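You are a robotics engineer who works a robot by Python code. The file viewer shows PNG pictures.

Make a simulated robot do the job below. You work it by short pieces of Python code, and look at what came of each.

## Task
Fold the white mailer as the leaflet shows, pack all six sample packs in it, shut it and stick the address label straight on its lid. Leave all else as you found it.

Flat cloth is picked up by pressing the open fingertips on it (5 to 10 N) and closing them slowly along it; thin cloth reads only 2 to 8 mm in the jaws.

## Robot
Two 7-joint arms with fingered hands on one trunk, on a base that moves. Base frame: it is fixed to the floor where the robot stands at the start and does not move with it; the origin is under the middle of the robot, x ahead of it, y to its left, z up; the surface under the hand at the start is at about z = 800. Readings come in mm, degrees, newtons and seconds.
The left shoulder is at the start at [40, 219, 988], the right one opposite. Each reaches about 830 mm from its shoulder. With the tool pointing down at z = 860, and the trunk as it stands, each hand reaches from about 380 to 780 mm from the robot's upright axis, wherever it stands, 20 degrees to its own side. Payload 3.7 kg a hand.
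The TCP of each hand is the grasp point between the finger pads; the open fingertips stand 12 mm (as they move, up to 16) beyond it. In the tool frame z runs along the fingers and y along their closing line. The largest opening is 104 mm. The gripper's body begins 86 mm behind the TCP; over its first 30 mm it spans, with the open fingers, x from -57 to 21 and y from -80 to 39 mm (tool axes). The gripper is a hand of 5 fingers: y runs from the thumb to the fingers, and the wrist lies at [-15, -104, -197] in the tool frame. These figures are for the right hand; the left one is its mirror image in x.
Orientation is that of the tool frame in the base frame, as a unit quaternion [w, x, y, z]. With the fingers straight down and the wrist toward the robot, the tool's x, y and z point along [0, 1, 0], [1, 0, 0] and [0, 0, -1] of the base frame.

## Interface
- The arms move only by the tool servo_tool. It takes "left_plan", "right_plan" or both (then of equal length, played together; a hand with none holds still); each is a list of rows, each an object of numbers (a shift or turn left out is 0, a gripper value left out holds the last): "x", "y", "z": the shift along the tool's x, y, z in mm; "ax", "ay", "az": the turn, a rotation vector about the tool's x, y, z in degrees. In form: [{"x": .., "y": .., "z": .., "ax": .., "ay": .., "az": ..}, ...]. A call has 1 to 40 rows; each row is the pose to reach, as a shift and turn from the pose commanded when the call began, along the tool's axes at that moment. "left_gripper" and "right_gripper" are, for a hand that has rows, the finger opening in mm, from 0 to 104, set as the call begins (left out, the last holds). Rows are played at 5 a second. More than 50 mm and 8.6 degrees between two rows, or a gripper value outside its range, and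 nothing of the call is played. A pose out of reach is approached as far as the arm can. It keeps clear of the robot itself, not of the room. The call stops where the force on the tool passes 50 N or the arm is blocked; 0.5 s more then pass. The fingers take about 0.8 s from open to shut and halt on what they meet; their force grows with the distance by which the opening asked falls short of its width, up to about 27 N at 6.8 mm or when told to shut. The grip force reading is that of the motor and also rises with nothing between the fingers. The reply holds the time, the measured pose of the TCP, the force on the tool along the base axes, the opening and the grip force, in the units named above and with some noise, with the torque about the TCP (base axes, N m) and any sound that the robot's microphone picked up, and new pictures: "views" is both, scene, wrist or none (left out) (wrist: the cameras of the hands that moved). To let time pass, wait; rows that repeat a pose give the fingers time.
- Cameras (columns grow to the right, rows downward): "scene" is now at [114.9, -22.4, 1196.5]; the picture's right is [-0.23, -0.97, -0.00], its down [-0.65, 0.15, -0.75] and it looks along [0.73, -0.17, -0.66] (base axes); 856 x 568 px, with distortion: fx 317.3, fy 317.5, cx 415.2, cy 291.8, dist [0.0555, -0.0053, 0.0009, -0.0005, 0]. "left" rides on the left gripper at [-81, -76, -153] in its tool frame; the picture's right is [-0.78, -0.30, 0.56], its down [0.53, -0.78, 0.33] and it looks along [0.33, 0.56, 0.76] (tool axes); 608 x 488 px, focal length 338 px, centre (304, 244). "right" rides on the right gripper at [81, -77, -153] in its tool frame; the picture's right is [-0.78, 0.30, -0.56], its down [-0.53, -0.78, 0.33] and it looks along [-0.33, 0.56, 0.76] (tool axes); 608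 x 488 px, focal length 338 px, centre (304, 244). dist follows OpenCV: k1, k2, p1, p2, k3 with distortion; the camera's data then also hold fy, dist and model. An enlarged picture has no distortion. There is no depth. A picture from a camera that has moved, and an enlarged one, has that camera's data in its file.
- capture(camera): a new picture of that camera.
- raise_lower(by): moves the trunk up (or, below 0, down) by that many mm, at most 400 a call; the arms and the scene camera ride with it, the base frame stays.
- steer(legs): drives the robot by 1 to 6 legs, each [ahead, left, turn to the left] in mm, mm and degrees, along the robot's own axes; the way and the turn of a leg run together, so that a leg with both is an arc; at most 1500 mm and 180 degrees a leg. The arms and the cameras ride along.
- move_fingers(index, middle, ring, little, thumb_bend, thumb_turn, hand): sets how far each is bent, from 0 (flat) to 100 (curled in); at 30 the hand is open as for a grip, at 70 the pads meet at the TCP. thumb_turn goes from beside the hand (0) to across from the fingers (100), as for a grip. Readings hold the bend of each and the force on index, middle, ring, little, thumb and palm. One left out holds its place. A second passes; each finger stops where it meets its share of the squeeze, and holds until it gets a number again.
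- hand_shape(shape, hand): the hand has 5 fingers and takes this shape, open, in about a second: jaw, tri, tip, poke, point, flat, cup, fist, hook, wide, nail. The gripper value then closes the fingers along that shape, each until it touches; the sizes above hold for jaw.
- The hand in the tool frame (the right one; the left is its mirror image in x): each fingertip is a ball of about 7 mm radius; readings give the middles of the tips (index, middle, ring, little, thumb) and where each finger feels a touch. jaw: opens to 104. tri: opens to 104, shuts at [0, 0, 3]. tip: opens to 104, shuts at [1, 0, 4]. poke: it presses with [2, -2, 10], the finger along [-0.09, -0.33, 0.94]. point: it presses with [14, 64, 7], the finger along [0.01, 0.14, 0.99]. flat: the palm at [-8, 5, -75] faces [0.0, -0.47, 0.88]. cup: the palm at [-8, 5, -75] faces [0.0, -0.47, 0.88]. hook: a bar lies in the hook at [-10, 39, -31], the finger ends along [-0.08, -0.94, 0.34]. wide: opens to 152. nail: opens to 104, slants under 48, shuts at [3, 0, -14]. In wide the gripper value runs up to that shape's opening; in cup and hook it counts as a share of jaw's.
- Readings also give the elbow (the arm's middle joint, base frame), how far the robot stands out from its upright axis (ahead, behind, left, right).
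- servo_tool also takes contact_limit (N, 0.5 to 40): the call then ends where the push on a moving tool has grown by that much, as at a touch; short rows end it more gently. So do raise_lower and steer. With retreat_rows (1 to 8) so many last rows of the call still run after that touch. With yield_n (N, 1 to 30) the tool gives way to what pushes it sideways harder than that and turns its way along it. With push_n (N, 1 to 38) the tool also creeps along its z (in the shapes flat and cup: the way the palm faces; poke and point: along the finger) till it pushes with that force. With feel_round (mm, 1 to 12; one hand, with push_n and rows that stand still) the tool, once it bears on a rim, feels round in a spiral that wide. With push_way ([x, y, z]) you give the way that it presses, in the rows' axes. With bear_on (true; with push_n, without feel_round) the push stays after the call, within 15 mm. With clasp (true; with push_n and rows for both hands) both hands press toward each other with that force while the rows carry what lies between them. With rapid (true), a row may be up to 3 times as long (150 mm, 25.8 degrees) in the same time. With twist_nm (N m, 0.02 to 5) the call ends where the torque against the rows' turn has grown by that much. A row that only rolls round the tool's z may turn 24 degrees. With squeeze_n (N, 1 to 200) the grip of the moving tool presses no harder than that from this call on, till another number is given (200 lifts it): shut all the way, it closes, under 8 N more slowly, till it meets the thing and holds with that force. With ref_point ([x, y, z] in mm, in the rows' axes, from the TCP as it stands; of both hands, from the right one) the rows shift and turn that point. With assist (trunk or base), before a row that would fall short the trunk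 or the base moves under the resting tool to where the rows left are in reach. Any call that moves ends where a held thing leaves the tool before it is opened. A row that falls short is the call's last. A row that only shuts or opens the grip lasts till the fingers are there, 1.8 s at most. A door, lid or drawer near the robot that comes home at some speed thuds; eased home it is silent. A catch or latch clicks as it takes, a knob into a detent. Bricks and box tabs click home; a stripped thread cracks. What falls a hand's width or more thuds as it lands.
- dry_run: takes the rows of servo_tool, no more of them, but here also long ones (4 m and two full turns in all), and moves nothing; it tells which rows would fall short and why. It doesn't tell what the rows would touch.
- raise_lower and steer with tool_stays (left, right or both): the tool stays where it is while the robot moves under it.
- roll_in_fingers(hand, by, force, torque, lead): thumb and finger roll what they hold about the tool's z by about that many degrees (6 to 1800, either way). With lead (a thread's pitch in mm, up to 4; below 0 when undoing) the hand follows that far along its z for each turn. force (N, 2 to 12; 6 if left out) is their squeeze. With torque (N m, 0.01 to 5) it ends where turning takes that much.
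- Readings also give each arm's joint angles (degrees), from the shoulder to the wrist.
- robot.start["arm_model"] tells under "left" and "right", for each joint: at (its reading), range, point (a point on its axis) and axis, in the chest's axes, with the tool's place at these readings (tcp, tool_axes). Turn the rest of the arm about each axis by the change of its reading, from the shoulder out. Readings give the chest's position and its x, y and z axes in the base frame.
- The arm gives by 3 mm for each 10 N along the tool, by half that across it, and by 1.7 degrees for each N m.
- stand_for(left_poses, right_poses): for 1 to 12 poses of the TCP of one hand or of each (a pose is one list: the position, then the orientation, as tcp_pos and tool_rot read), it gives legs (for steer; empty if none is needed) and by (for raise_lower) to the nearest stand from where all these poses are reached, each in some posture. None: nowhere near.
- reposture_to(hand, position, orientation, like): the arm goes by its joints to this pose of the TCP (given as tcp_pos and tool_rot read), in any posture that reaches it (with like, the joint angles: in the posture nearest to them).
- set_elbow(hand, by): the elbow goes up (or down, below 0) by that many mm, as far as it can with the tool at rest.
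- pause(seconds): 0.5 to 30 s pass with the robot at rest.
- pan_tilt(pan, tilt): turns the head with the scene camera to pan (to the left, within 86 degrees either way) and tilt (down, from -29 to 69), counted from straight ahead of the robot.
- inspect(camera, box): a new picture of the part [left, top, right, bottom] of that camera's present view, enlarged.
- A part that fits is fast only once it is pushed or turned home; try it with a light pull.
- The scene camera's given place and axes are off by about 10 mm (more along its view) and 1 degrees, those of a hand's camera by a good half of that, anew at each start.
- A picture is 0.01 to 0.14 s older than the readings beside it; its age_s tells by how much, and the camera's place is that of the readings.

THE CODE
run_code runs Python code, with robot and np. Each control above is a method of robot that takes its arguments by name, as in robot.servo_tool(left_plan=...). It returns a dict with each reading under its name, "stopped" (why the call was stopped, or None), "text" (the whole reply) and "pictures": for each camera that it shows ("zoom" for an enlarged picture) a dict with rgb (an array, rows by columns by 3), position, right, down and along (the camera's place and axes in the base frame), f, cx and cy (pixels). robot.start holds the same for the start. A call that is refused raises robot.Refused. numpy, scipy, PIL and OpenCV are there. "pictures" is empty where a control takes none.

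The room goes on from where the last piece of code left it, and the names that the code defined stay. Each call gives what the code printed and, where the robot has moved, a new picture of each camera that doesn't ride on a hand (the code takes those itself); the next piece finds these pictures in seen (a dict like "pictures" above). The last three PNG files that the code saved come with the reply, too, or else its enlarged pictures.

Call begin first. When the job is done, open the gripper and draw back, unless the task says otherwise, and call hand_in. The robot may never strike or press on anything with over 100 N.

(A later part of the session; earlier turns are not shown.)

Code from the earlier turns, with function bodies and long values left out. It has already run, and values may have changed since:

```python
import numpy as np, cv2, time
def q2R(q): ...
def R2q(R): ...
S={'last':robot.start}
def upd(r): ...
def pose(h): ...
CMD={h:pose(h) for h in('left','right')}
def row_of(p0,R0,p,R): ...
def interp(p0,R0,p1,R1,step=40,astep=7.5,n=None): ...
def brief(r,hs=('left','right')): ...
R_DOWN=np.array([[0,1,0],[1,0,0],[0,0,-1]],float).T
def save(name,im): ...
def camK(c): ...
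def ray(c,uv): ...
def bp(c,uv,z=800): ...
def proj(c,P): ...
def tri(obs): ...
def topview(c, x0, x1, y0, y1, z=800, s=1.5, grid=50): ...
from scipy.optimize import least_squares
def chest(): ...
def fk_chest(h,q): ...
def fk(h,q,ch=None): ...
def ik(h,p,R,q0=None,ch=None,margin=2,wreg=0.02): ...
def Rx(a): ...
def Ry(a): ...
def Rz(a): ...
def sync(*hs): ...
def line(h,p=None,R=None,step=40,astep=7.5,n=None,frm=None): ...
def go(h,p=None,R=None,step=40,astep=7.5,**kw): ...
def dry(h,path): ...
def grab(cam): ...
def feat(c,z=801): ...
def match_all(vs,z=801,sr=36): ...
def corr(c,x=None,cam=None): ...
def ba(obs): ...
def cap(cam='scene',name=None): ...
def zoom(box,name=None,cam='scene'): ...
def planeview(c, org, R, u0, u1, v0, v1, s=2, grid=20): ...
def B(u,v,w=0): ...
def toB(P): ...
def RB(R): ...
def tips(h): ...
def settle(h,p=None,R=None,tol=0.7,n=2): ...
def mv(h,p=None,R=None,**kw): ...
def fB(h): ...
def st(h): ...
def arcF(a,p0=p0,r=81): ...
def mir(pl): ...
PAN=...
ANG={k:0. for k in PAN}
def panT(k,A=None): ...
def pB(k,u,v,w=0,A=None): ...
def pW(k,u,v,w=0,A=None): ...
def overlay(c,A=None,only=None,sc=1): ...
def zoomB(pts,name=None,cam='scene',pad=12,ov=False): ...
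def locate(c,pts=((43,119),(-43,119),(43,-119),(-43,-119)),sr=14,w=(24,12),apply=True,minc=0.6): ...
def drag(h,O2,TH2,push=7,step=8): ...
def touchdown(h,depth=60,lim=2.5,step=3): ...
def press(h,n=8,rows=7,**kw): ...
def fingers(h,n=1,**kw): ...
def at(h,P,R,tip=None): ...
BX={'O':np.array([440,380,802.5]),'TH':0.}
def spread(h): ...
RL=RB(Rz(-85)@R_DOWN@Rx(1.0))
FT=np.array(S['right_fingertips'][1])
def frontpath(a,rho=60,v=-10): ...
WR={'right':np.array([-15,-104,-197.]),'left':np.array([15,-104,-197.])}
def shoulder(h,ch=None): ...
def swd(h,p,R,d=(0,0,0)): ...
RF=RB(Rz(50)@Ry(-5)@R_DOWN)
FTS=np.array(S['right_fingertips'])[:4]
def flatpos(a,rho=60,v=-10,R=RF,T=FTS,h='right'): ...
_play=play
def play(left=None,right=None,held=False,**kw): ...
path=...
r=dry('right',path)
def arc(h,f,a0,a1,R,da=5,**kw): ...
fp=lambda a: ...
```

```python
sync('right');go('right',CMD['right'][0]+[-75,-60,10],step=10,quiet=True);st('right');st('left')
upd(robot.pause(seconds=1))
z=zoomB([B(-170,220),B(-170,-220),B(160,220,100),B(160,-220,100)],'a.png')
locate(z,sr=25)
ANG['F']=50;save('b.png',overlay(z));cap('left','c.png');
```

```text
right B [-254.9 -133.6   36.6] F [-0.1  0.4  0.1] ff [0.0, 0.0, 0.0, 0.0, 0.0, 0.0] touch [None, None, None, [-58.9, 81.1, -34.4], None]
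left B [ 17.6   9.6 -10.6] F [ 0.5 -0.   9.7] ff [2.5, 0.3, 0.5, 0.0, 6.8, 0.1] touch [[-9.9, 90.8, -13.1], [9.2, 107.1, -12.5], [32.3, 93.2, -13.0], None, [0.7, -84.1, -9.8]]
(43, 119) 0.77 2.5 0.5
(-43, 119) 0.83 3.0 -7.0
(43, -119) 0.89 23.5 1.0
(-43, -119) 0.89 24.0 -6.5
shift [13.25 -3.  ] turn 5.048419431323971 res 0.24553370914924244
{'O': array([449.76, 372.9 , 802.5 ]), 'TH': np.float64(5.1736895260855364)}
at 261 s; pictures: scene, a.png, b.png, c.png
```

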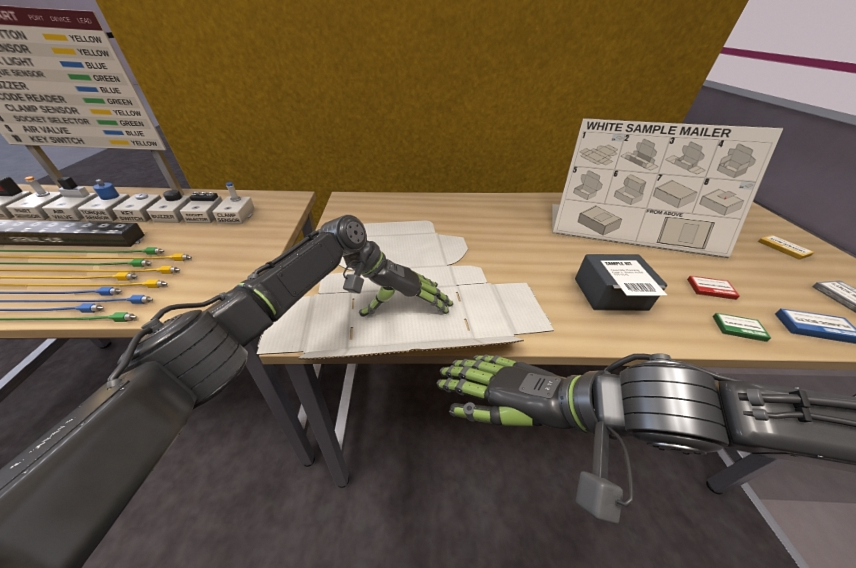

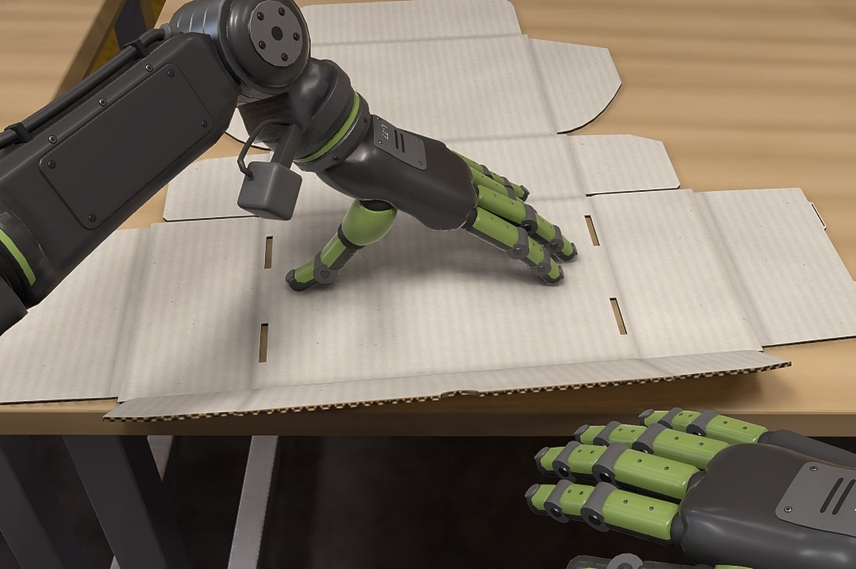

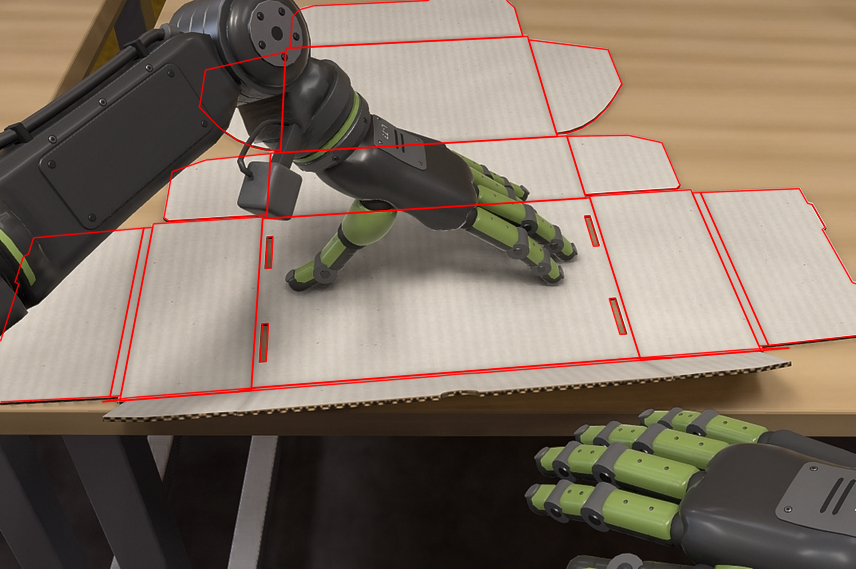

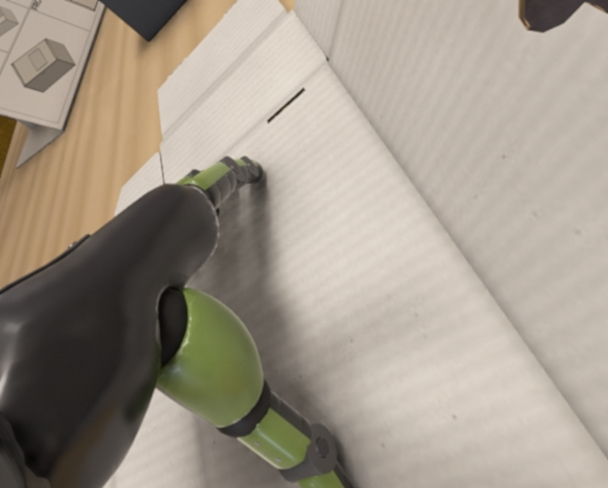

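```python
def fitang(obs,keys,verbose=True):
    """obs: (cam,panel,(u,v),(px,py))"""
    def f(x):
        A=dict(ANG);A.update(zip(keys,x))
        return np.ravel([(proj(c,pW(k,*uv,0,A))-np.array(px)) for c,k,uv,px in obs])
    s=least_squares(f,[ANG[k] for k in keys]);ANG.update(zip(keys,s.x))
    if verbose: print({k:round(ANG[k],1) for k in keys},'res',s.fun.round(1))
fitang([(z,'eFL',(-144.5,199.5),(106,414)),(z,'eFR',(-144.5,-199.5),(790,361)),(z,'F',(-162,11),(442,396))],['F'])
def lift(h,dz,**kw):
    sync(h);return go(h,CMD[h][0]+[0,0,dz],quiet=True,**kw)
lift('left',15)
RL=RB(Rz(-88)@R_DOWN@Rx(1.8))
mv('left',B(-2,12,5),RL);touchdown('left',25);press('left',22,rows=10);print(toB(tips('left')))
RF=RB(Rz(28)@R_DOWN)
fp=lambda a:flatpos(a,rho=60,v=12,R=RF)
dry('right',[(fp(a),RF) for a in(22,45,90,125)]);
```

```text
{'F': np.float64(42.7)} res [-3.5  2.1  0.   0.4 -2.6 -1.6]
  !! ['stopped in row 1 (left hand): the held thing left the tool; the commanded pose is now the measured one']
left at B [-1.09 14.05  7.2 ] q [70.4, 10.6, -61.5, 49.5, 87.2, -72.3, -53.3] elbow [191.8, 634.4, 996.4] F [-0.5, -0.4, -0.3] None
  !! ["stopped in row 8 (left hand): the force on the tool changed by as much as was asked; the commanded pose now lies on the row's line, as far along as the tool got"]
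left B [-0.8 11.5 -7.6] F [1.  1.1 2.7] ff [1.8, 0.0, 0.1, 0.1, 0.4, 0.0] touch [[-10.9, 90.5, -11.2], None, None, None, [-0.1, -85.0, -7.5]]
left B [  0.4  10.2 -12.3] F [ 0.5  1.8 22.9] ff [0.0, 0.0, 9.5, 0.0, 12.5, 0.0] touch [None, None, [31.0, 94.4, -14.8], None, [-0.7, -85.0, -10.9]]
torque [0.19, -0.27, 0.07]
[[  -6.19  -89.43   12.75]
 [  13.97 -102.02   11.51]
 [  34.65  -82.46    5.59]
 [  55.75  -66.19   24.21]
 [  -4.25   94.85    6.78]]
every row is in reach
right fingertips at the last pose, as now bent (base frame): [[375.0, 393.0, 865.0], [396.0, 380.0, 860.0], [401.0, 357.0, 864.0], [395.0, 326.0, 876.0], [326.0, 396.0, 887.0]]
at 268 s; pictures: scene
```

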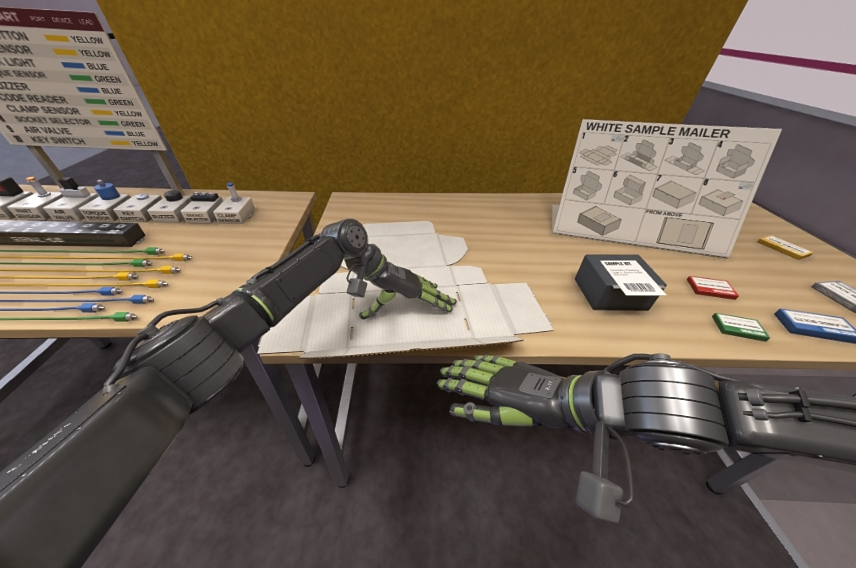

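```python
mv('right',fp(22)+[-25,-10,0],RF);mv('right',fp(25),RF)
for a0,a1 in((25,60),(60,90),(90,105),(105,120)): arc('right',fp,a0,a1,RF)
st('left');print(toB(tips('right')))
ANG['F']=120
z=zoomB([B(-170,220),B(-170,-220),B(160,220,100),B(160,-220,100)],'a.png',ov=True)
arc('right',fp,120,75,RF)
mv('right',fp(75)+[-40,-60,20],RF)
ANG['F']=90
z=zoomB([B(-120,220),B(-120,-220),B(160,220,100),B(160,-220,100)]);locate(z);save('b.png',overlay(z))
```

```text
right at B [-268.09  -34.87  -15.5 ] q [69.3, 43.0, -96.5, 137.8, 30.2, -72.1, 69.2] elbow [118.8, -46.7, 1005.2] F [0.7, 0.7, 0.4] None
right at B [-241.61  -27.33  -13.3 ] q [70.5, 40.5, -94.9, 132.7, 33.5, -70.3, 66.8] elbow [130.2, -37.5, 1007.7] F [-0.3, 0.8, -0.1] None
60 meanF [-1.68 -0.47 -1.59] ff [0.0, 0.0, 2.4, 0.0, 0.1, 0.0] None
90 meanF [-3.62  0.19 -1.24] ff [0.0, 0.0, 2.9, 0.0, 0.0, 0.0] None
105 meanF [-3.22  0.47 -0.54] ff [0.0, 0.1, 3.3, 0.1, 0.0, 0.1] None
120 meanF [-4.1   0.1  -0.32] ff [0.0, 0.0, 4.8, 0.1, 0.1, 0.0] None
left B [  0.5  10.2 -12.4] F [ 0.7  0.6 22.6] ff [0.1, 0.0, 9.1, 0.0, 13.2, 0.1] touch [None, None, [31.0, 93.7, -14.8], None, [-1.6, -85.3, -11.9]]
[[ -79.76   29.79   62.41]
 [ -61.02   13.75   57.74]
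 [ -57.83   -9.17   61.87]
 [ -65.77  -38.52   72.92]
 [-129.27   36.34   83.59]]
75 meanF [-0.27 -0.09 -0.13] ff [0.0, 0.1, 0.1, 0.0, 0.0, 0.0] None
right at B [-251.19  -83.29   53.1 ] q [81.9, 53.9, -89.9, 140.5, 51.2, -68.8, 59.1] elbow [91.2, -90.9, 1056.7] F [-0.2, -0.8, 0.2] None
(43, 119) 0.85 -0.5 0.0
(-43, 119) 0.36 -6.5 10.5
(43, -119) 0.8 0.0 -0.5
(-43, -119) 0.21 -14.0 -14.0
shift [-0.25 -0.34] turn 0.12011676220994447 res 0.2502615042648273
{'O': array([449.54, 372.54, 802.5 ]), 'TH': np.float64(5.293806288295481)}
at 286 s; pictures: scene, a.png, b.png
```

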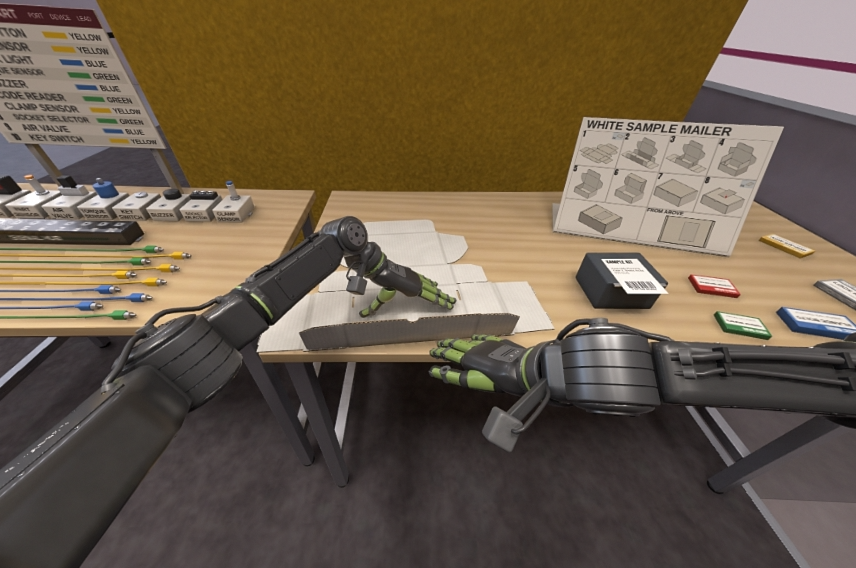

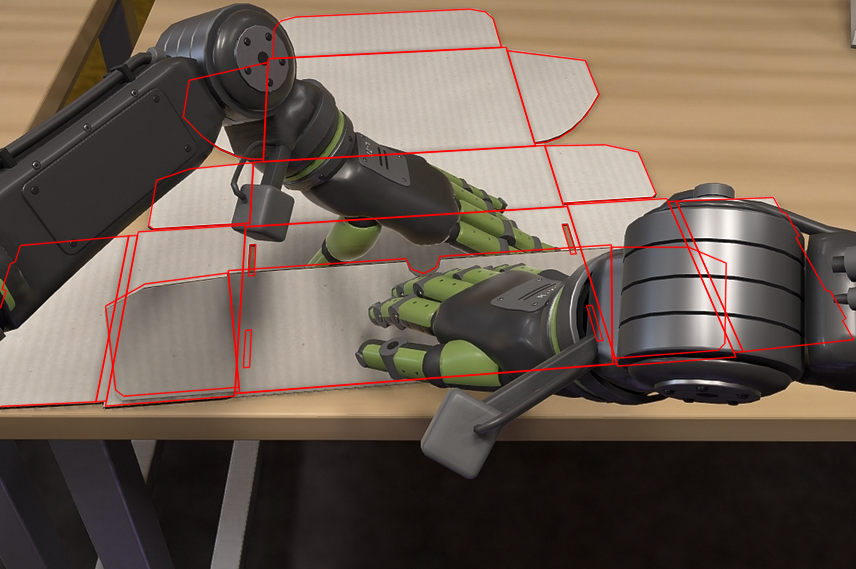

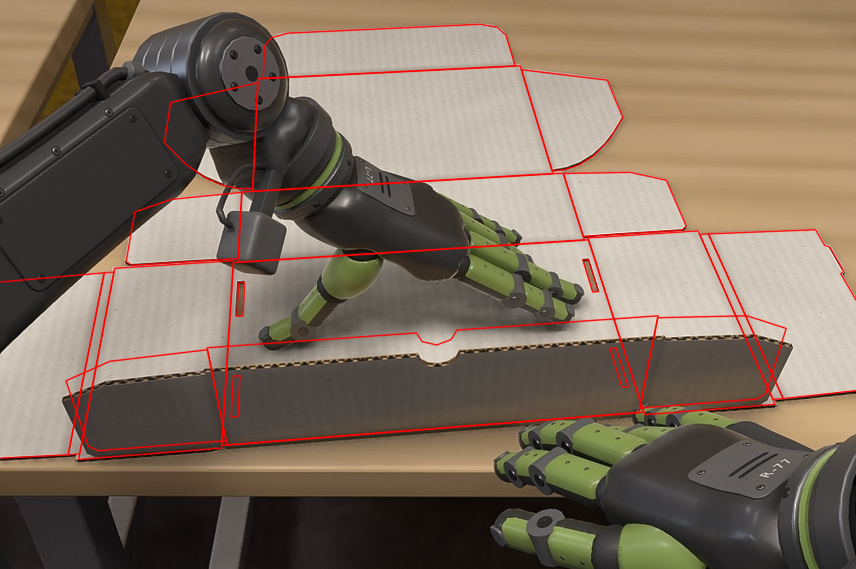

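```python
fitang([(z,'F',(-162,11),(419,353)),(z,'F',(-162,-11),(459,350))],['F'])
mv('right',fp(75),RF)
for a0,a1 in((75,120),(120,128),(128,134)): arc('right',fp,a0,a1,RF)
st('left')
ANG['F']=134
z=zoomB([B(-120,220),B(-120,-220),B(160,220,100),B(160,-220,100)],'a.png',ov=True)
arc('right',fp,134,80,RF)
mv('right',fp(75)+[-40,-60,20],RF)
ANG['F']=90
z=zoomB([B(-120,220),B(-120,-220),B(160,220,100),B(160,-220,100)]);locate(z);save('b.png',overlay(z))
```

```text
{'F': np.float64(80.0)} res [-0.7  0.   0.5  0. ]
right at B [-206.72  -29.29   34.9 ] q [79.1, 40.4, -90.0, 129.1, 47.2, -69.5, 61.1] elbow [140.5, -37.0, 1039.0] F [-0.6, -0.9, -0.1] None
120 meanF [-2.82  0.25  0.65] ff [0.1, 1.2, 1.5, 0.1, 0.0, 0.0] None
128 meanF [-2.27 -0.94  2.14] ff [0.0, 3.5, 0.1, 0.0, 0.1, 0.1] None
134 meanF [-2.53 -1.41  2.52] ff [0.0, 3.7, 0.0, 0.0, 0.1, 0.0] None
left B [  1.   10.3 -12.5] F [-0.2  1.1 22.1] ff [0.1, 0.1, 9.1, 0.0, 13.4, 0.1] touch [None, None, [31.2, 94.4, -15.1], None, [-1.2, -85.1, -11.7]]
80 meanF [-0.11  0.05  0.25] ff [0.0, 0.0, 0.1, 0.0, 0.1, 0.0] None
right at B [-251.17  -84.13   55.4 ] q [80.4, 54.6, -88.7, 141.0, 50.1, -69.2, 59.0] elbow [88.6, -91.7, 1056.7] F [-0.4, -0.8, -0.5] None
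(43, 119) 0.83 -0.5 0.5
(-43, 119) 0.59 11.0 12.0
(43, -119) 0.81 0.5 -0.5
(-43, -119) 0.2 -5.5 -14.0
shift [ 0.   -0.18] turn 0.23972989608085238 res 0.5010416347538609
{'O': array([449.56, 372.36, 802.5 ]), 'TH': np.float64(5.5335361843763335)}
at 298 s; pictures: scene, a.png, b.png
```

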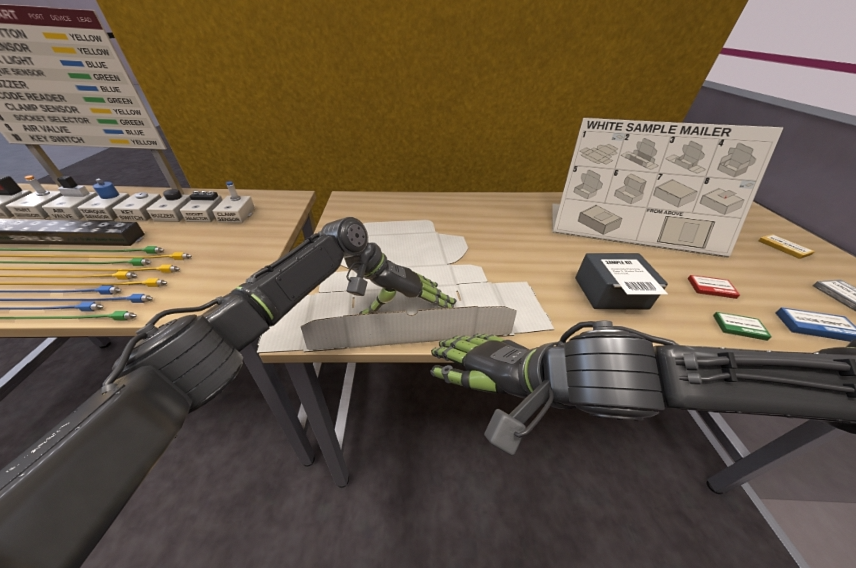

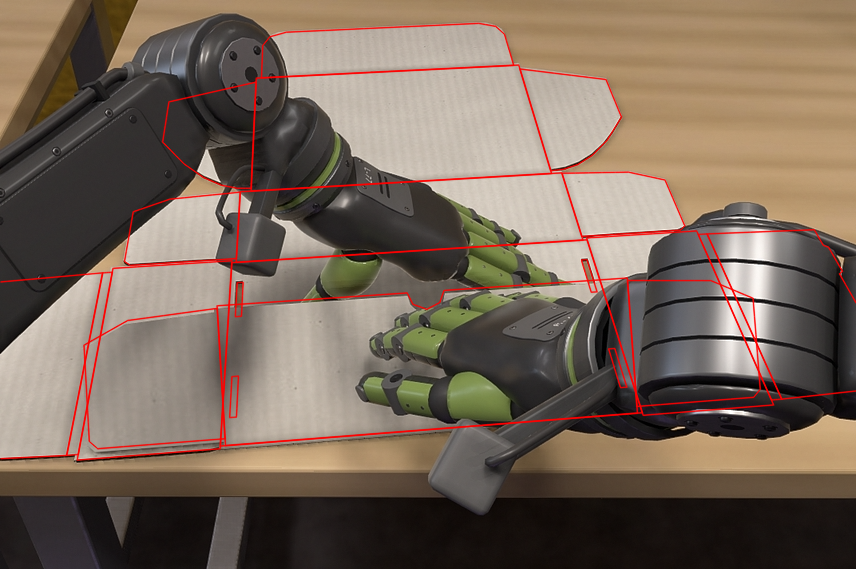

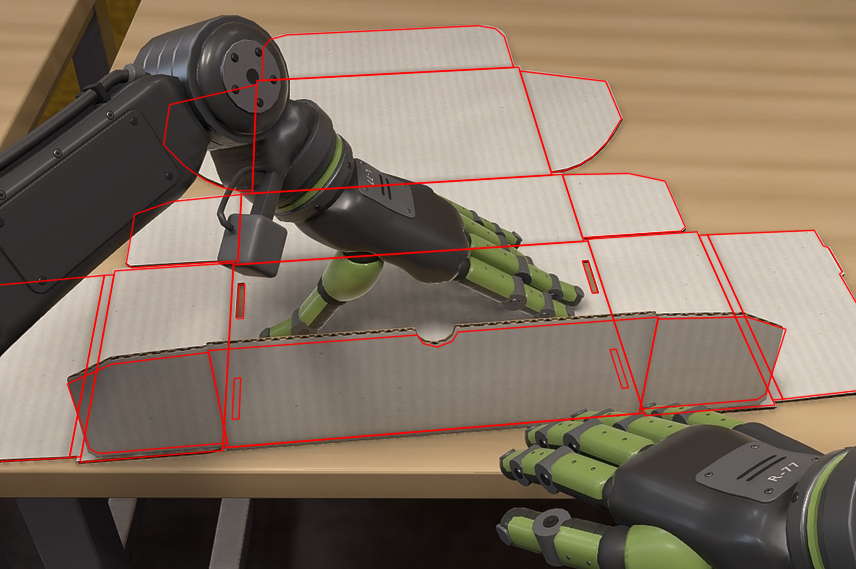

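```python
ANG['F']=92
KN=np.array([[7,24,-72],[-11,26,-70],[-28,22,-72],[-44,14,-78]],float);FL=[86,93,89,76]
def arcpts(K,T,L,side,n=4):
    c=np.linalg.norm(T-K);d=(T-K)/c
    if c>=L*0.995: return np.linspace(K,T,n+1)
    from scipy.optimize import brentq
    th=brentq(lambda t:np.sin(t)/t-c/L,1e-4,np.pi-1e-3);r=L/(2*th)
    s=side-d*(side@d);s/=np.linalg.norm(s);m=(K+T)/2
    return np.array([m+d*r*np.sin(t)+s*r*(np.cos(t)-np.cos(th)) for t in np.linspace(-th,th,n+1)])
def handcaps(h,T=None):
    T=np.array(S[h+'_fingertips'] if T is None else T,float).copy()
    if h=='left':T[:,0]*=-1
    W=WR['right'];d=np.array([0,.6,.8]);C=[('wrist',W,W,52),('flange',W+40*d,W+85*d,31)]
    for i in(0,1,3): C.append(('palm',W+100*d+[(KN[i,0]+15)*.4,0,0],KN[i]-[0,4,3],14))
    for i in range(4):
        dd=T[i]-KN[i];side=np.array([0,dd[2],-dd[1]]);P=arcpts(KN[i],T[i],FL[i],side)
        for j in range(4):C.append(('f%d_%d'%(i,j),P[j],P[j+1],9 if j<3 else 7))
    TB=np.array([4,-26,-92.]);dd=T[4]-TB;P=arcpts(TB,T[4],108,np.array([.8*(dd[1]>30)+.1,-dd[2]/80,dd[1]/80]))
    for j,r in enumerate((15,13,9,7.5)):C.append(('th_%d'%j,P[j],P[j+1],r))
    cam=np.array([81,-77,-153.])-14*np.array([-.33,.56,.76]);C+=[('cam',cam,cam,22),('brk',W+50*d,cam,9)]
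    if h=='left':C=[(n,a*[-1,1,1],b*[-1,1,1],r) for n,a,b,r in C]
    return C
def worldcaps(h,p=None,R=None,T=None,elbow=None):
    if p is None:p,R=pose(h);elbow=np.array(S[h+'_elbow'])
    C=[(n,p+R@a,p+R@b,r) for n,a,b,r in handcaps(h,T)]
    if elbow is not None:C+=[('fore',p+R@WR[h],np.array(elbow),42)]
    return C
def capspts(C,ds=6):
    P=[];Rr=[];N=[]
    for n,a,b,r in C:
        k=max(1,int(np.linalg.norm(b-a)/ds))+1;P.append(np.linspace(a,b,k));Rr+=[r]*k;N+=[n]*k
    return np.vstack(P),np.array(Rr),N
def drawcaps(im,c,C):
    P,Rr,N=capspts(C,10);K,d,Rc,p=camK(c)
    for X,r in zip(P,Rr):
        zz=(X-p)@Rc[2]
        if zz>60:
            u=proj(c,X)
            if np.abs(u).max()<3000:cv2.circle(im,(int(u[0]),int(u[1])),int(r*c['f']/zz),(0,255,255),1,cv2.LINE_AA)
    return im
def paneldist(P,k,A=None):
    R,t=panT(k,A);Q=(toB(P)-t)@R;pl=np.array(PAN[k][2],np.float32)
    d2=np.array([max(0,-cv2.pointPolygonTest(pl,(float(a),float(b)),True)) for a,b in Q[:,:2]])
    return np.hypot(d2,np.maximum(np.abs(Q[:,2]+1.15)-1.15,0))
def clear(C,A=None,other=None,thr=12,skip=(),table=True):
    P,Rr,N=capspts(C);out={}
    def add(name,d):
        for i in np.where(d<thr)[0]:
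            key=(N[i].split('_')[0]+('tip' if N[i].endswith('_3') else ''),name)
            out[key]=min(out.get(key,99),round(float(d[i]),1))
    for k in PAN:
        if k not in skip:add(k,paneldist(P,k,A)-Rr)
    for nm,(lo,hi) in OBST.items():
        if nm=='table' and not table:continue
        add(nm,np.linalg.norm(np.maximum(np.maximum(np.array(lo)-P,P-np.array(hi)),0),axis=1)-Rr)
    if other is not None:
        P2,R2,N2=capspts(other);D=np.linalg.norm(P[:,None]-P2[None],axis=2)-Rr[:,None]-R2[None];add('other',D.min(1))
    return out
OBST={'table':((340,-700,765),(1050,648,800.2)),'nb':((410,708,765),(1070,2000,802)),'disp':((430,-150,800),(585,-20,870)),'leaf':((640,-450,800),(900,-30,1130))}
z=zoom([200,190,640,470]);im=np.ascontiguousarray(z['rgb']).copy()
for h in('left','right'):drawcaps(im,z,worldcaps(h))
save('a.png',im)
```

```text
at 298 s; pictures: a.png
```

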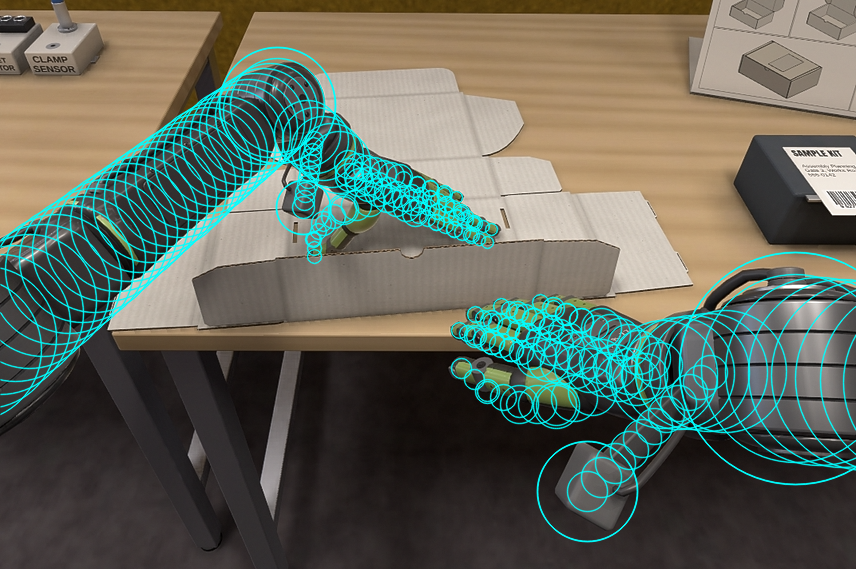

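```python
import inspect as _i
def handcaps(h,T=None):
    T=np.array(S[h+'_fingertips'] if T is None else T,float).copy()
    if h=='left':T[:,0]*=-1
    W=WR['right'];d=np.array([0,.6,.8]);C=[('wrist',W,W,52),('flange',W+40*d,W+85*d,31)]
    for i in(0,1,3): C.append(('palm',W+100*d+[(KN[i,0]+15)*.4,0,0],KN[i]-[0,4,3],14))
    for i in range(4):
        dd=T[i]-KN[i];side=np.array([0,dd[2],-dd[1]]);P=arcpts(KN[i],T[i],FL[i],side)
        for j in range(4):C.append(('f%d_%d'%(i,j),P[j],P[j+1],9 if j<3 else 7))
    TB=np.array([4,-26,-92.]);dd=T[4]-TB;P=arcpts(TB,T[4],99,np.array([.8*(dd[1]>30)+.1,-dd[2]/80,dd[1]/80]))
    for j,r in enumerate((16,14,10,7.5)):C.append(('th_%d'%j,P[j],P[j+1],r))
    cam=np.array([81,-77,-153.])-14*np.array([-.33,.56,.76]);C+=[('cam',cam,cam,22),('brk',W+50*d,cam,9)]
    if h=='left':C=[(n,a*[-1,1,1],b*[-1,1,1],r) for n,a,b,r in C]
    return C
lift('left',130)
mv('right',[250,60,900],Rz(30)@R_DOWN)
r=upd(robot.steer(legs=[[45,35,0]]));print(S['robot x, y, heading']);sync()
upd(robot.hand_shape(shape='jaw',hand='left'))
z=zoomB([B(-120,300),B(-120,-300),B(400,220),B(400,-220)]);locate(z,pts=((43,119),(43,-119),(160,119),(160,-119)));save('b.png',overlay(z))
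RP=RB(R_DOWN)
mv('left',B(-79,32,130),RP,left_gripper=50)
mv('left',B(-79,32,55),RP)
print(clear(worldcaps('left')))
cap('left','a.png');
```

```text
!! ['stopped in row 3 (left hand): the held thing left the tool; the commanded pose is now the measured one']
right at B [-228.73 -292.57   98.  ] q [83.4, 88.6, -81.0, 125.5, 86.1, -55.4, 8.3] elbow [-81.2, -161.0, 1090.6] F [0.1, -0.9, 0.5] None
[-99.2, 407.0, -0.1]
(43, 119) 0.97 1.5 0.5
(43, -119) 0.99 0.0 0.0
(160, 119) 0.9 1.5 -0.5
(160, -119) 0.98 0.5 0.0
shift [0.88 0.51] turn -0.2898873111671304 res 0.297501890243808
{'O': array([450.38, 372.96, 802.5 ]), 'TH': np.float64(5.243648873209203)}
left at B [-79.17  32.11 129.9 ] q [82.3, 14.6, -73.5, 107.4, 48.3, -106.4, 85.7] elbow [250.0, 689.4, 1051.8] F [0.0, 0.6, 0.4] None
left at B [-80.97  33.38  55.7 ] q [77.9, 16.3, -83.3, 107.7, 42.6, -98.7, 91.0] elbow [246.0, 696.1, 1024.2] F [-0.7, -0.8, 0.1] None
{}
at 314 s; pictures: scene, b.png, a.png
```

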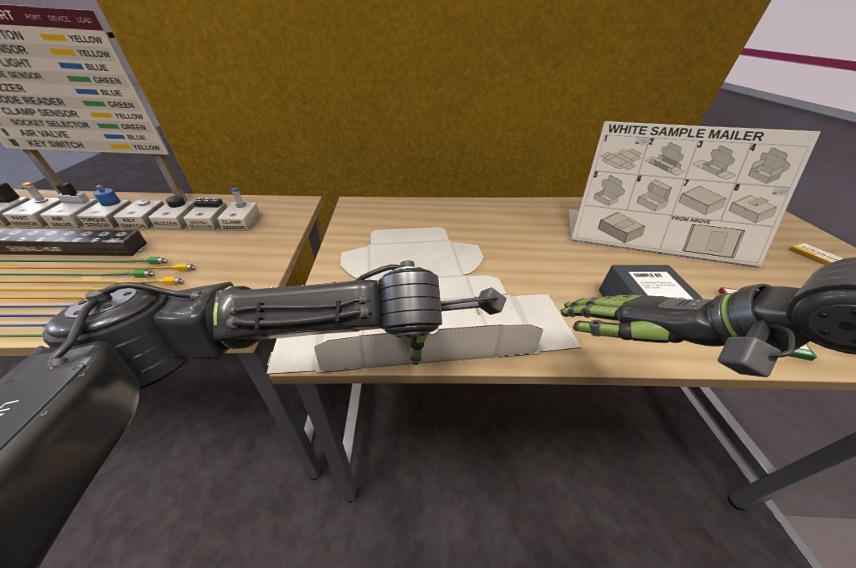

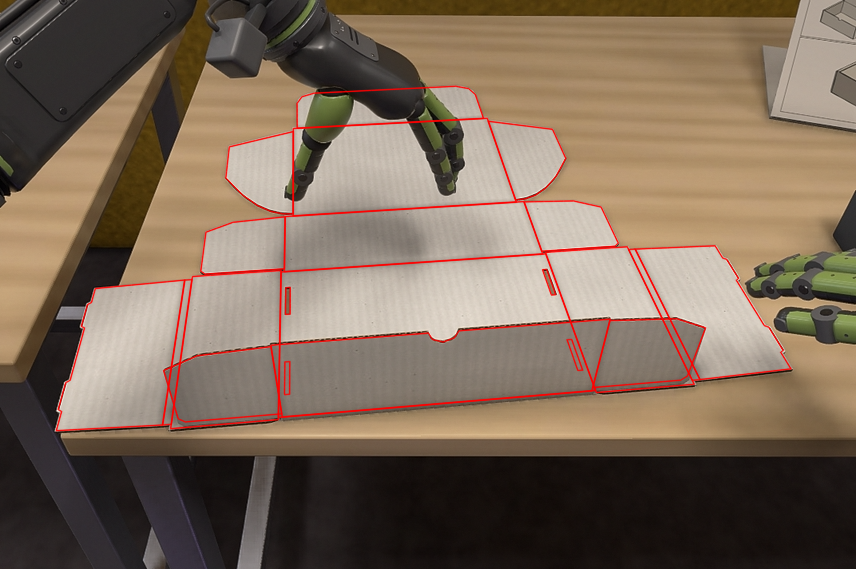

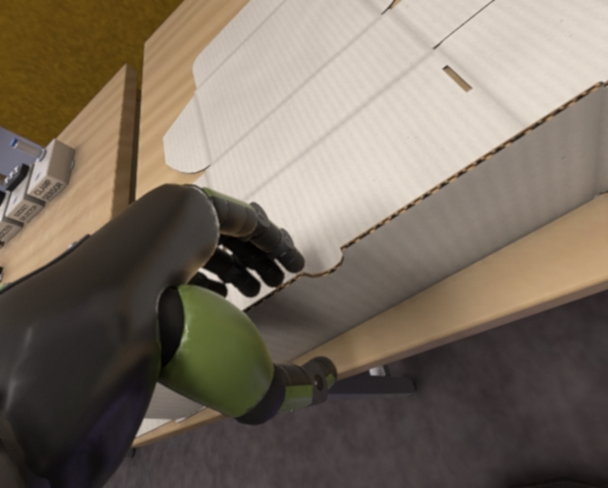

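```python
def grip(h,w,sq=None,rows=4):
    kw={h+'_gripper':w}
    if sq: kw['squeeze_n']=sq
    r=play(**{h:[CMD[h]]*rows},quiet=True,**kw);print(h,'width',S[h+'_width'],'ff',S[h+'_finger forces'],'F',S[h+'_ft_force']);return r
def carrypath(h,ways,step=12,astep=3):
    p,R=CMD[h];pb=toB(p);Rb=Rz(-BX['TH'])@R;o0=BX['O'].copy();t0=BX['TH'];out=[]
    for (ox,oy,th) in ways:
        o1=np.array([ox,oy,o0[2]]);n=max(1,int(np.ceil(max(np.linalg.norm(o1-o0)/step,abs(th-t0)/astep))))
        for i in range(1,n+1):
            o=o0+(o1-o0)*i/n;t=t0+(th-t0)*i/n;out.append((o+Rz(t)@pb,Rz(t)@Rb))
        o0,t0=o1,th
    return out
def carry(h,ways,**kw):
    P=carrypath(h,ways,**kw);r=play(**{h:P},held=True)
    if not r['stopped']: BX['O']=np.array([ways[-1][0],ways[-1][1],BX['O'][2]]);BX['TH']=ways[-1][2]
    return r
ways=[(455,375,-22),(450,430,-48),(440,430,-90)]
P=carrypath('left',ways);r=dry('left',P[::2]+[P[-1]])
grip('left',0,sq=14)
carry('left',ways[:2])
z=zoomB([B(-120,300),B(-120,-300),B(400,220),B(400,-220)]);save('b.png',overlay(z))
```

```text
every row is in reach
left fingertips at the last pose, as now bent (base frame): [[464.0, 476.0, 854.0], [481.0, 476.0, 854.0], [497.0, 475.0, 858.0], [513.0, 474.0, 870.0], [470.0, 541.0, 855.0]]
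left width 0.0 ff [6.2, 3.0, 2.6, 0.4, 12.4, 0.0] F [0.4, 0.0, 0.8]
t=321.6 stopped=None
 left p=[418.5, 510.2, 857.1] q=[0.0, 0.932, 0.362, 0.0] F=[0.0, -0.3, 1.0] w=0.0 ff=[10.0, 2.1, 0.1, 0.0, 12.3, 0.1]
at 322 s; pictures: scene, b.png
```

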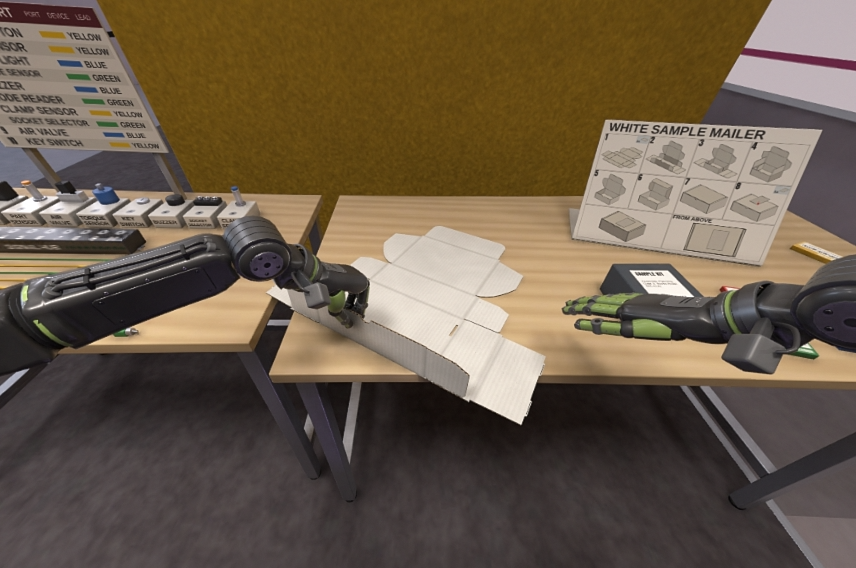

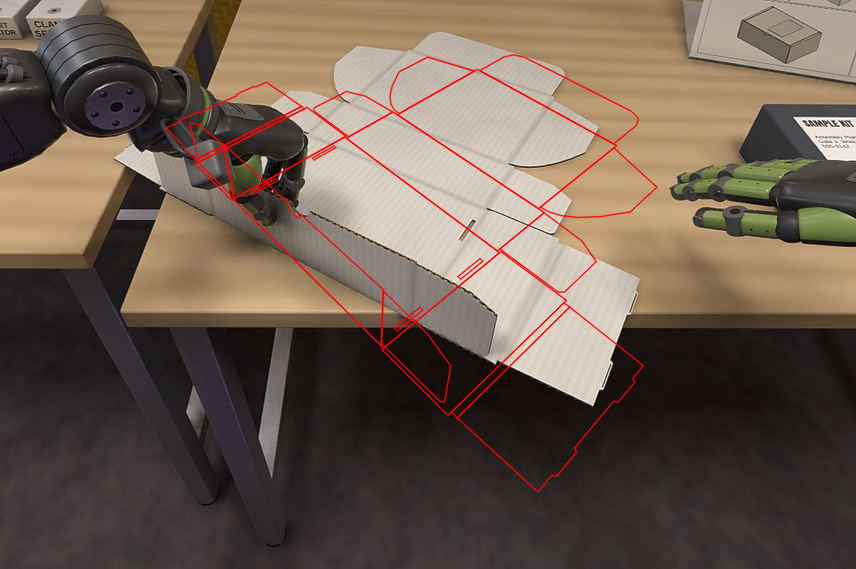

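```python
def fitpose(obs,keys=(),verbose=True):
    def setx(x):
        BX['O']=np.array([x[0],x[1],BX['O'][2]]);BX['TH']=x[2];ANG.update(zip(keys,x[3:]))
    def f(x):
        setx(x);return np.ravel([(proj(c,pW(k,*uv))-np.array(px)) for c,k,uv,px in obs])
    s=least_squares(f,[*BX['O'][:2],BX['TH']]+[ANG[k] for k in keys]);setx(s.x)
    if verbose: print(BX,{k:round(ANG[k],1) for k in keys},'res',s.fun.round(1))
fitpose([(z,'base',(43,-119),(467,230)),(z,'iL',(-75.5,292),(114,158)),(z,'wL',(289,186),(358,46)),(z,'wR',(289,-186),(599,128))])
locate(z,pts=((43,-119),(160,-119),(319,114),(289,-186)))
save('b.png',overlay(z));print(pW('iL',-75,292),pW('iL',75,292),toB(pose('left')[0]))
c=cap();print('neighbour edge',bp(c,[[321,197],[250,343]],800), 'disp',bp(c,[[600,290]],800))
```

```text
{'O': array([467.29, 439.97, 802.5 ]), 'TH': np.float64(-32.15292021097365)} {} res [-0.1  0.5  0.7 -0.1 -0.3  0.3 -0.4 -0.2]
(43, -119) 0.98 0.5 0.0
(160, -119) 0.99 1.0 0.5
(319, 114) 1.0 1.0 1.0
(289, -186) 0.96 2.0 0.5
shift [0.95 0.04] turn 0.12873688373055883 res 0.7186487921149833
{'O': array([468.12, 439.5 , 802.5 ]), 'TH': np.float64(-32.02418332724309)}
[559.37 726.83 802.5 ] [686.55 647.29 802.5 ] [-79.56  33.63  54.6 ]
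neighbour edge [[1047.68  704.93  800.  ]
 [ 415.87  711.32  800.  ]] disp [[565.23 -34.49 800.  ]]
at 322 s; pictures: b.png
```

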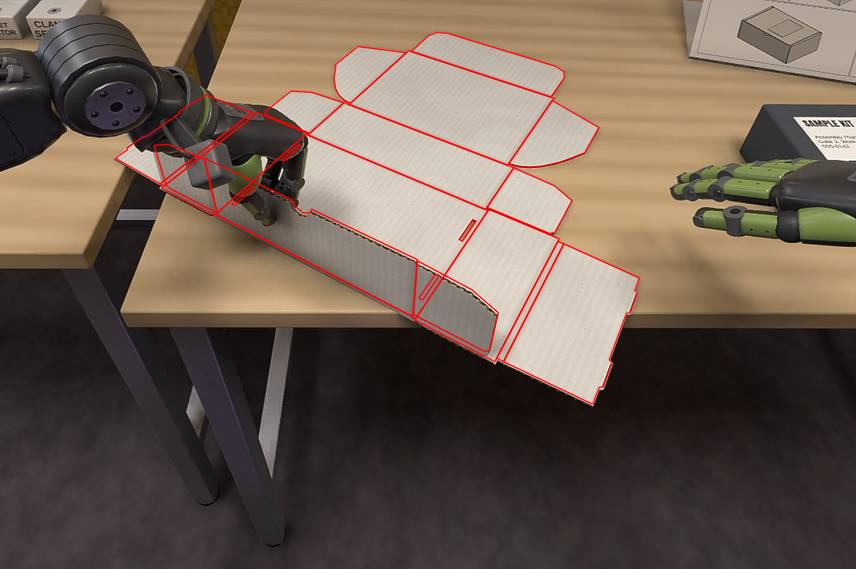

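```python
grip('left',0,sq=24);sync('left')
ways=[(458,425,-55),(445,425,-84)]
P=carrypath('left',ways);r=dry('left',P[::2]+[P[-1]])
if 'every row' in r['text']: carry('left',ways)
z=zoomB([B(-120,300),B(-120,-300),B(400,220),B(400,-220)]);save('b.png',overlay(z))
```

```text
left width 0.0 ff [17.3, 3.8, 0.7, 0.0, 21.6, 0.0] F [1.2, 0.7, 0.9]
every row is in reach
left fingertips at the last pose, as now bent (base frame): [[465.0, 501.0, 852.0], [481.0, 502.0, 853.0], [497.0, 502.0, 858.0], [512.0, 499.0, 870.0], [472.0, 514.0, 855.0]]
t=326.5 stopped=None
 left p=[471.3, 504.1, 858.9] q=[0.002, 0.997, -0.082, -0.003] F=[0.0, -0.4, -0.5] w=0.0 ff=[17.3, 3.5, 2.1, 0.0, 22.9, 0.0]
at 327 s; pictures: scene, b.png
```

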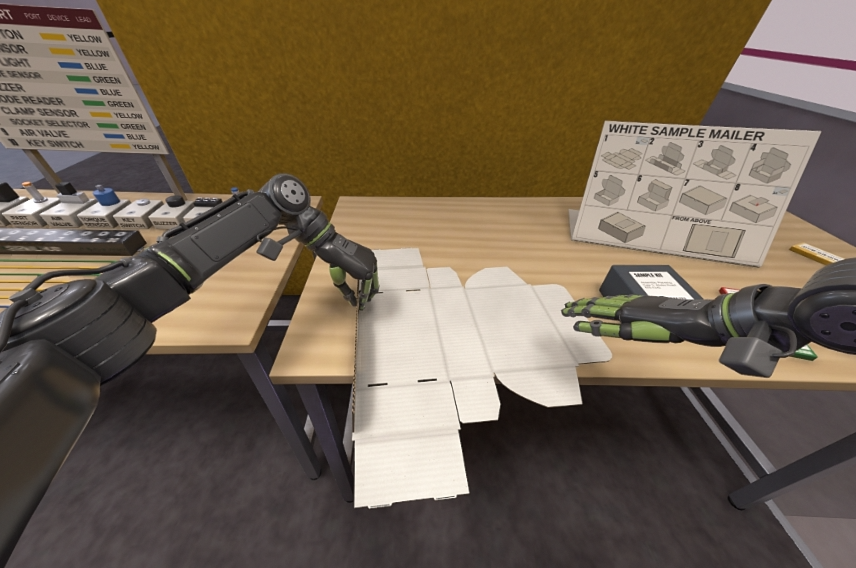

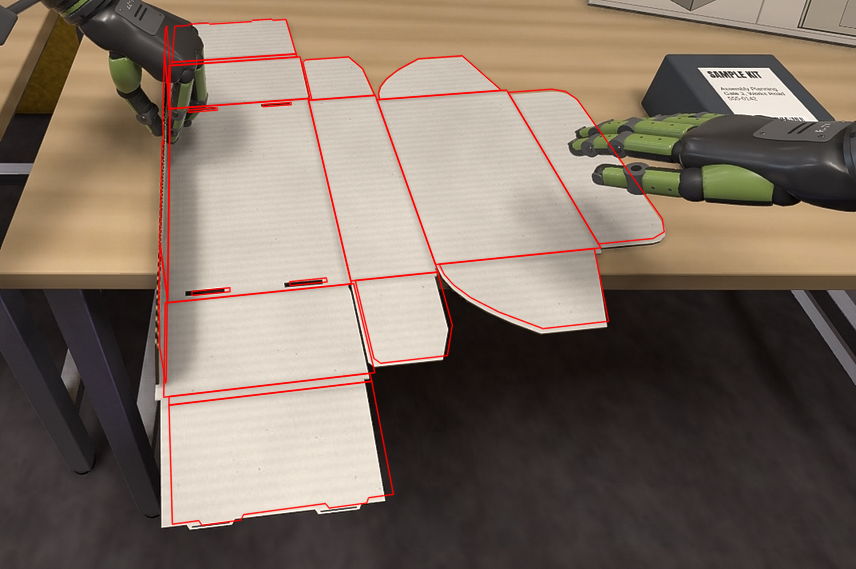

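```python
locate(z,pts=((43,119),(43,-119),(-43,-119),(160,119),(160,-119)));sync('left')
carry('left',[(436,425,-90)])
grip('left',40);lift('left',70)
z=zoomB([B(-120,300),B(-120,-300),B(400,220),B(400,-220)]);locate(z,pts=((43,119),(43,-119),(-43,-119),(160,119),(160,-119)));save('b.png',overlay(z))
# plan the hold and the sweep
upd(robot.hand_shape(shape='flat',hand='left'));upd(robot.pause(seconds=0.7));print(S['left_fingertips'],S['right_fingertips'])
```

```text
(43, 119) 0.97 -1.5 -1.0
(43, -119) 0.97 -4.5 -2.0
(-43, -119) 0.79 -5.0 -0.5
(160, 119) 0.94 -1.0 -3.0
(160, -119) 0.95 -3.5 -4.5
shift [-2.76 -1.18] turn -0.805549691257647 res 1.0806495792796085
{'O': array([443.54, 427.62, 802.5 ]), 'TH': np.float64(-84.80554969125765)}
t=327.4 stopped=None
 left p=[470.2, 500.6, 857.3] q=[0.003, 0.992, -0.128, -0.002] F=[0.4, -0.4, 0.0] w=0.0 ff=[17.2, 3.5, 1.9, 0.0, 22.9, 0.0]
left width 39.4 ff [0.0, 0.1, 0.0, 0.0, 0.0, 0.0] F [0.5, 0.8, -0.5]
(43, 119) 0.91 -0.5 0.0
(43, -119) 0.98 -1.5 -0.5
(-43, -119) 0.81 -2.0 0.0
(160, 119) 0.94 0.5 -1.0
(160, -119) 0.96 -0.5 -2.0
shift [-0.65 -0.24] turn -0.36447736727472213 res 0.9073629228660707
{'O': array([435.76, 425.65, 802.5 ]), 'TH': np.float64(-90.36447736727472)}
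[[-11.9, 98.5, -25.6], [9.8, 105.6, -20.0], [32.3, 97.6, -24.1], [54.9, 75.5, -35.4], [-40.3, 56.8, -47.4]] [[12.1, 96.3, -25.2], [-11.6, 106.2, -18.6], [-33.2, 98.2, -23.7], [-54.7, 76.4, -35.9], [41.3, 55.9, -46.6]]
at 332 s; pictures: scene, b.png
```

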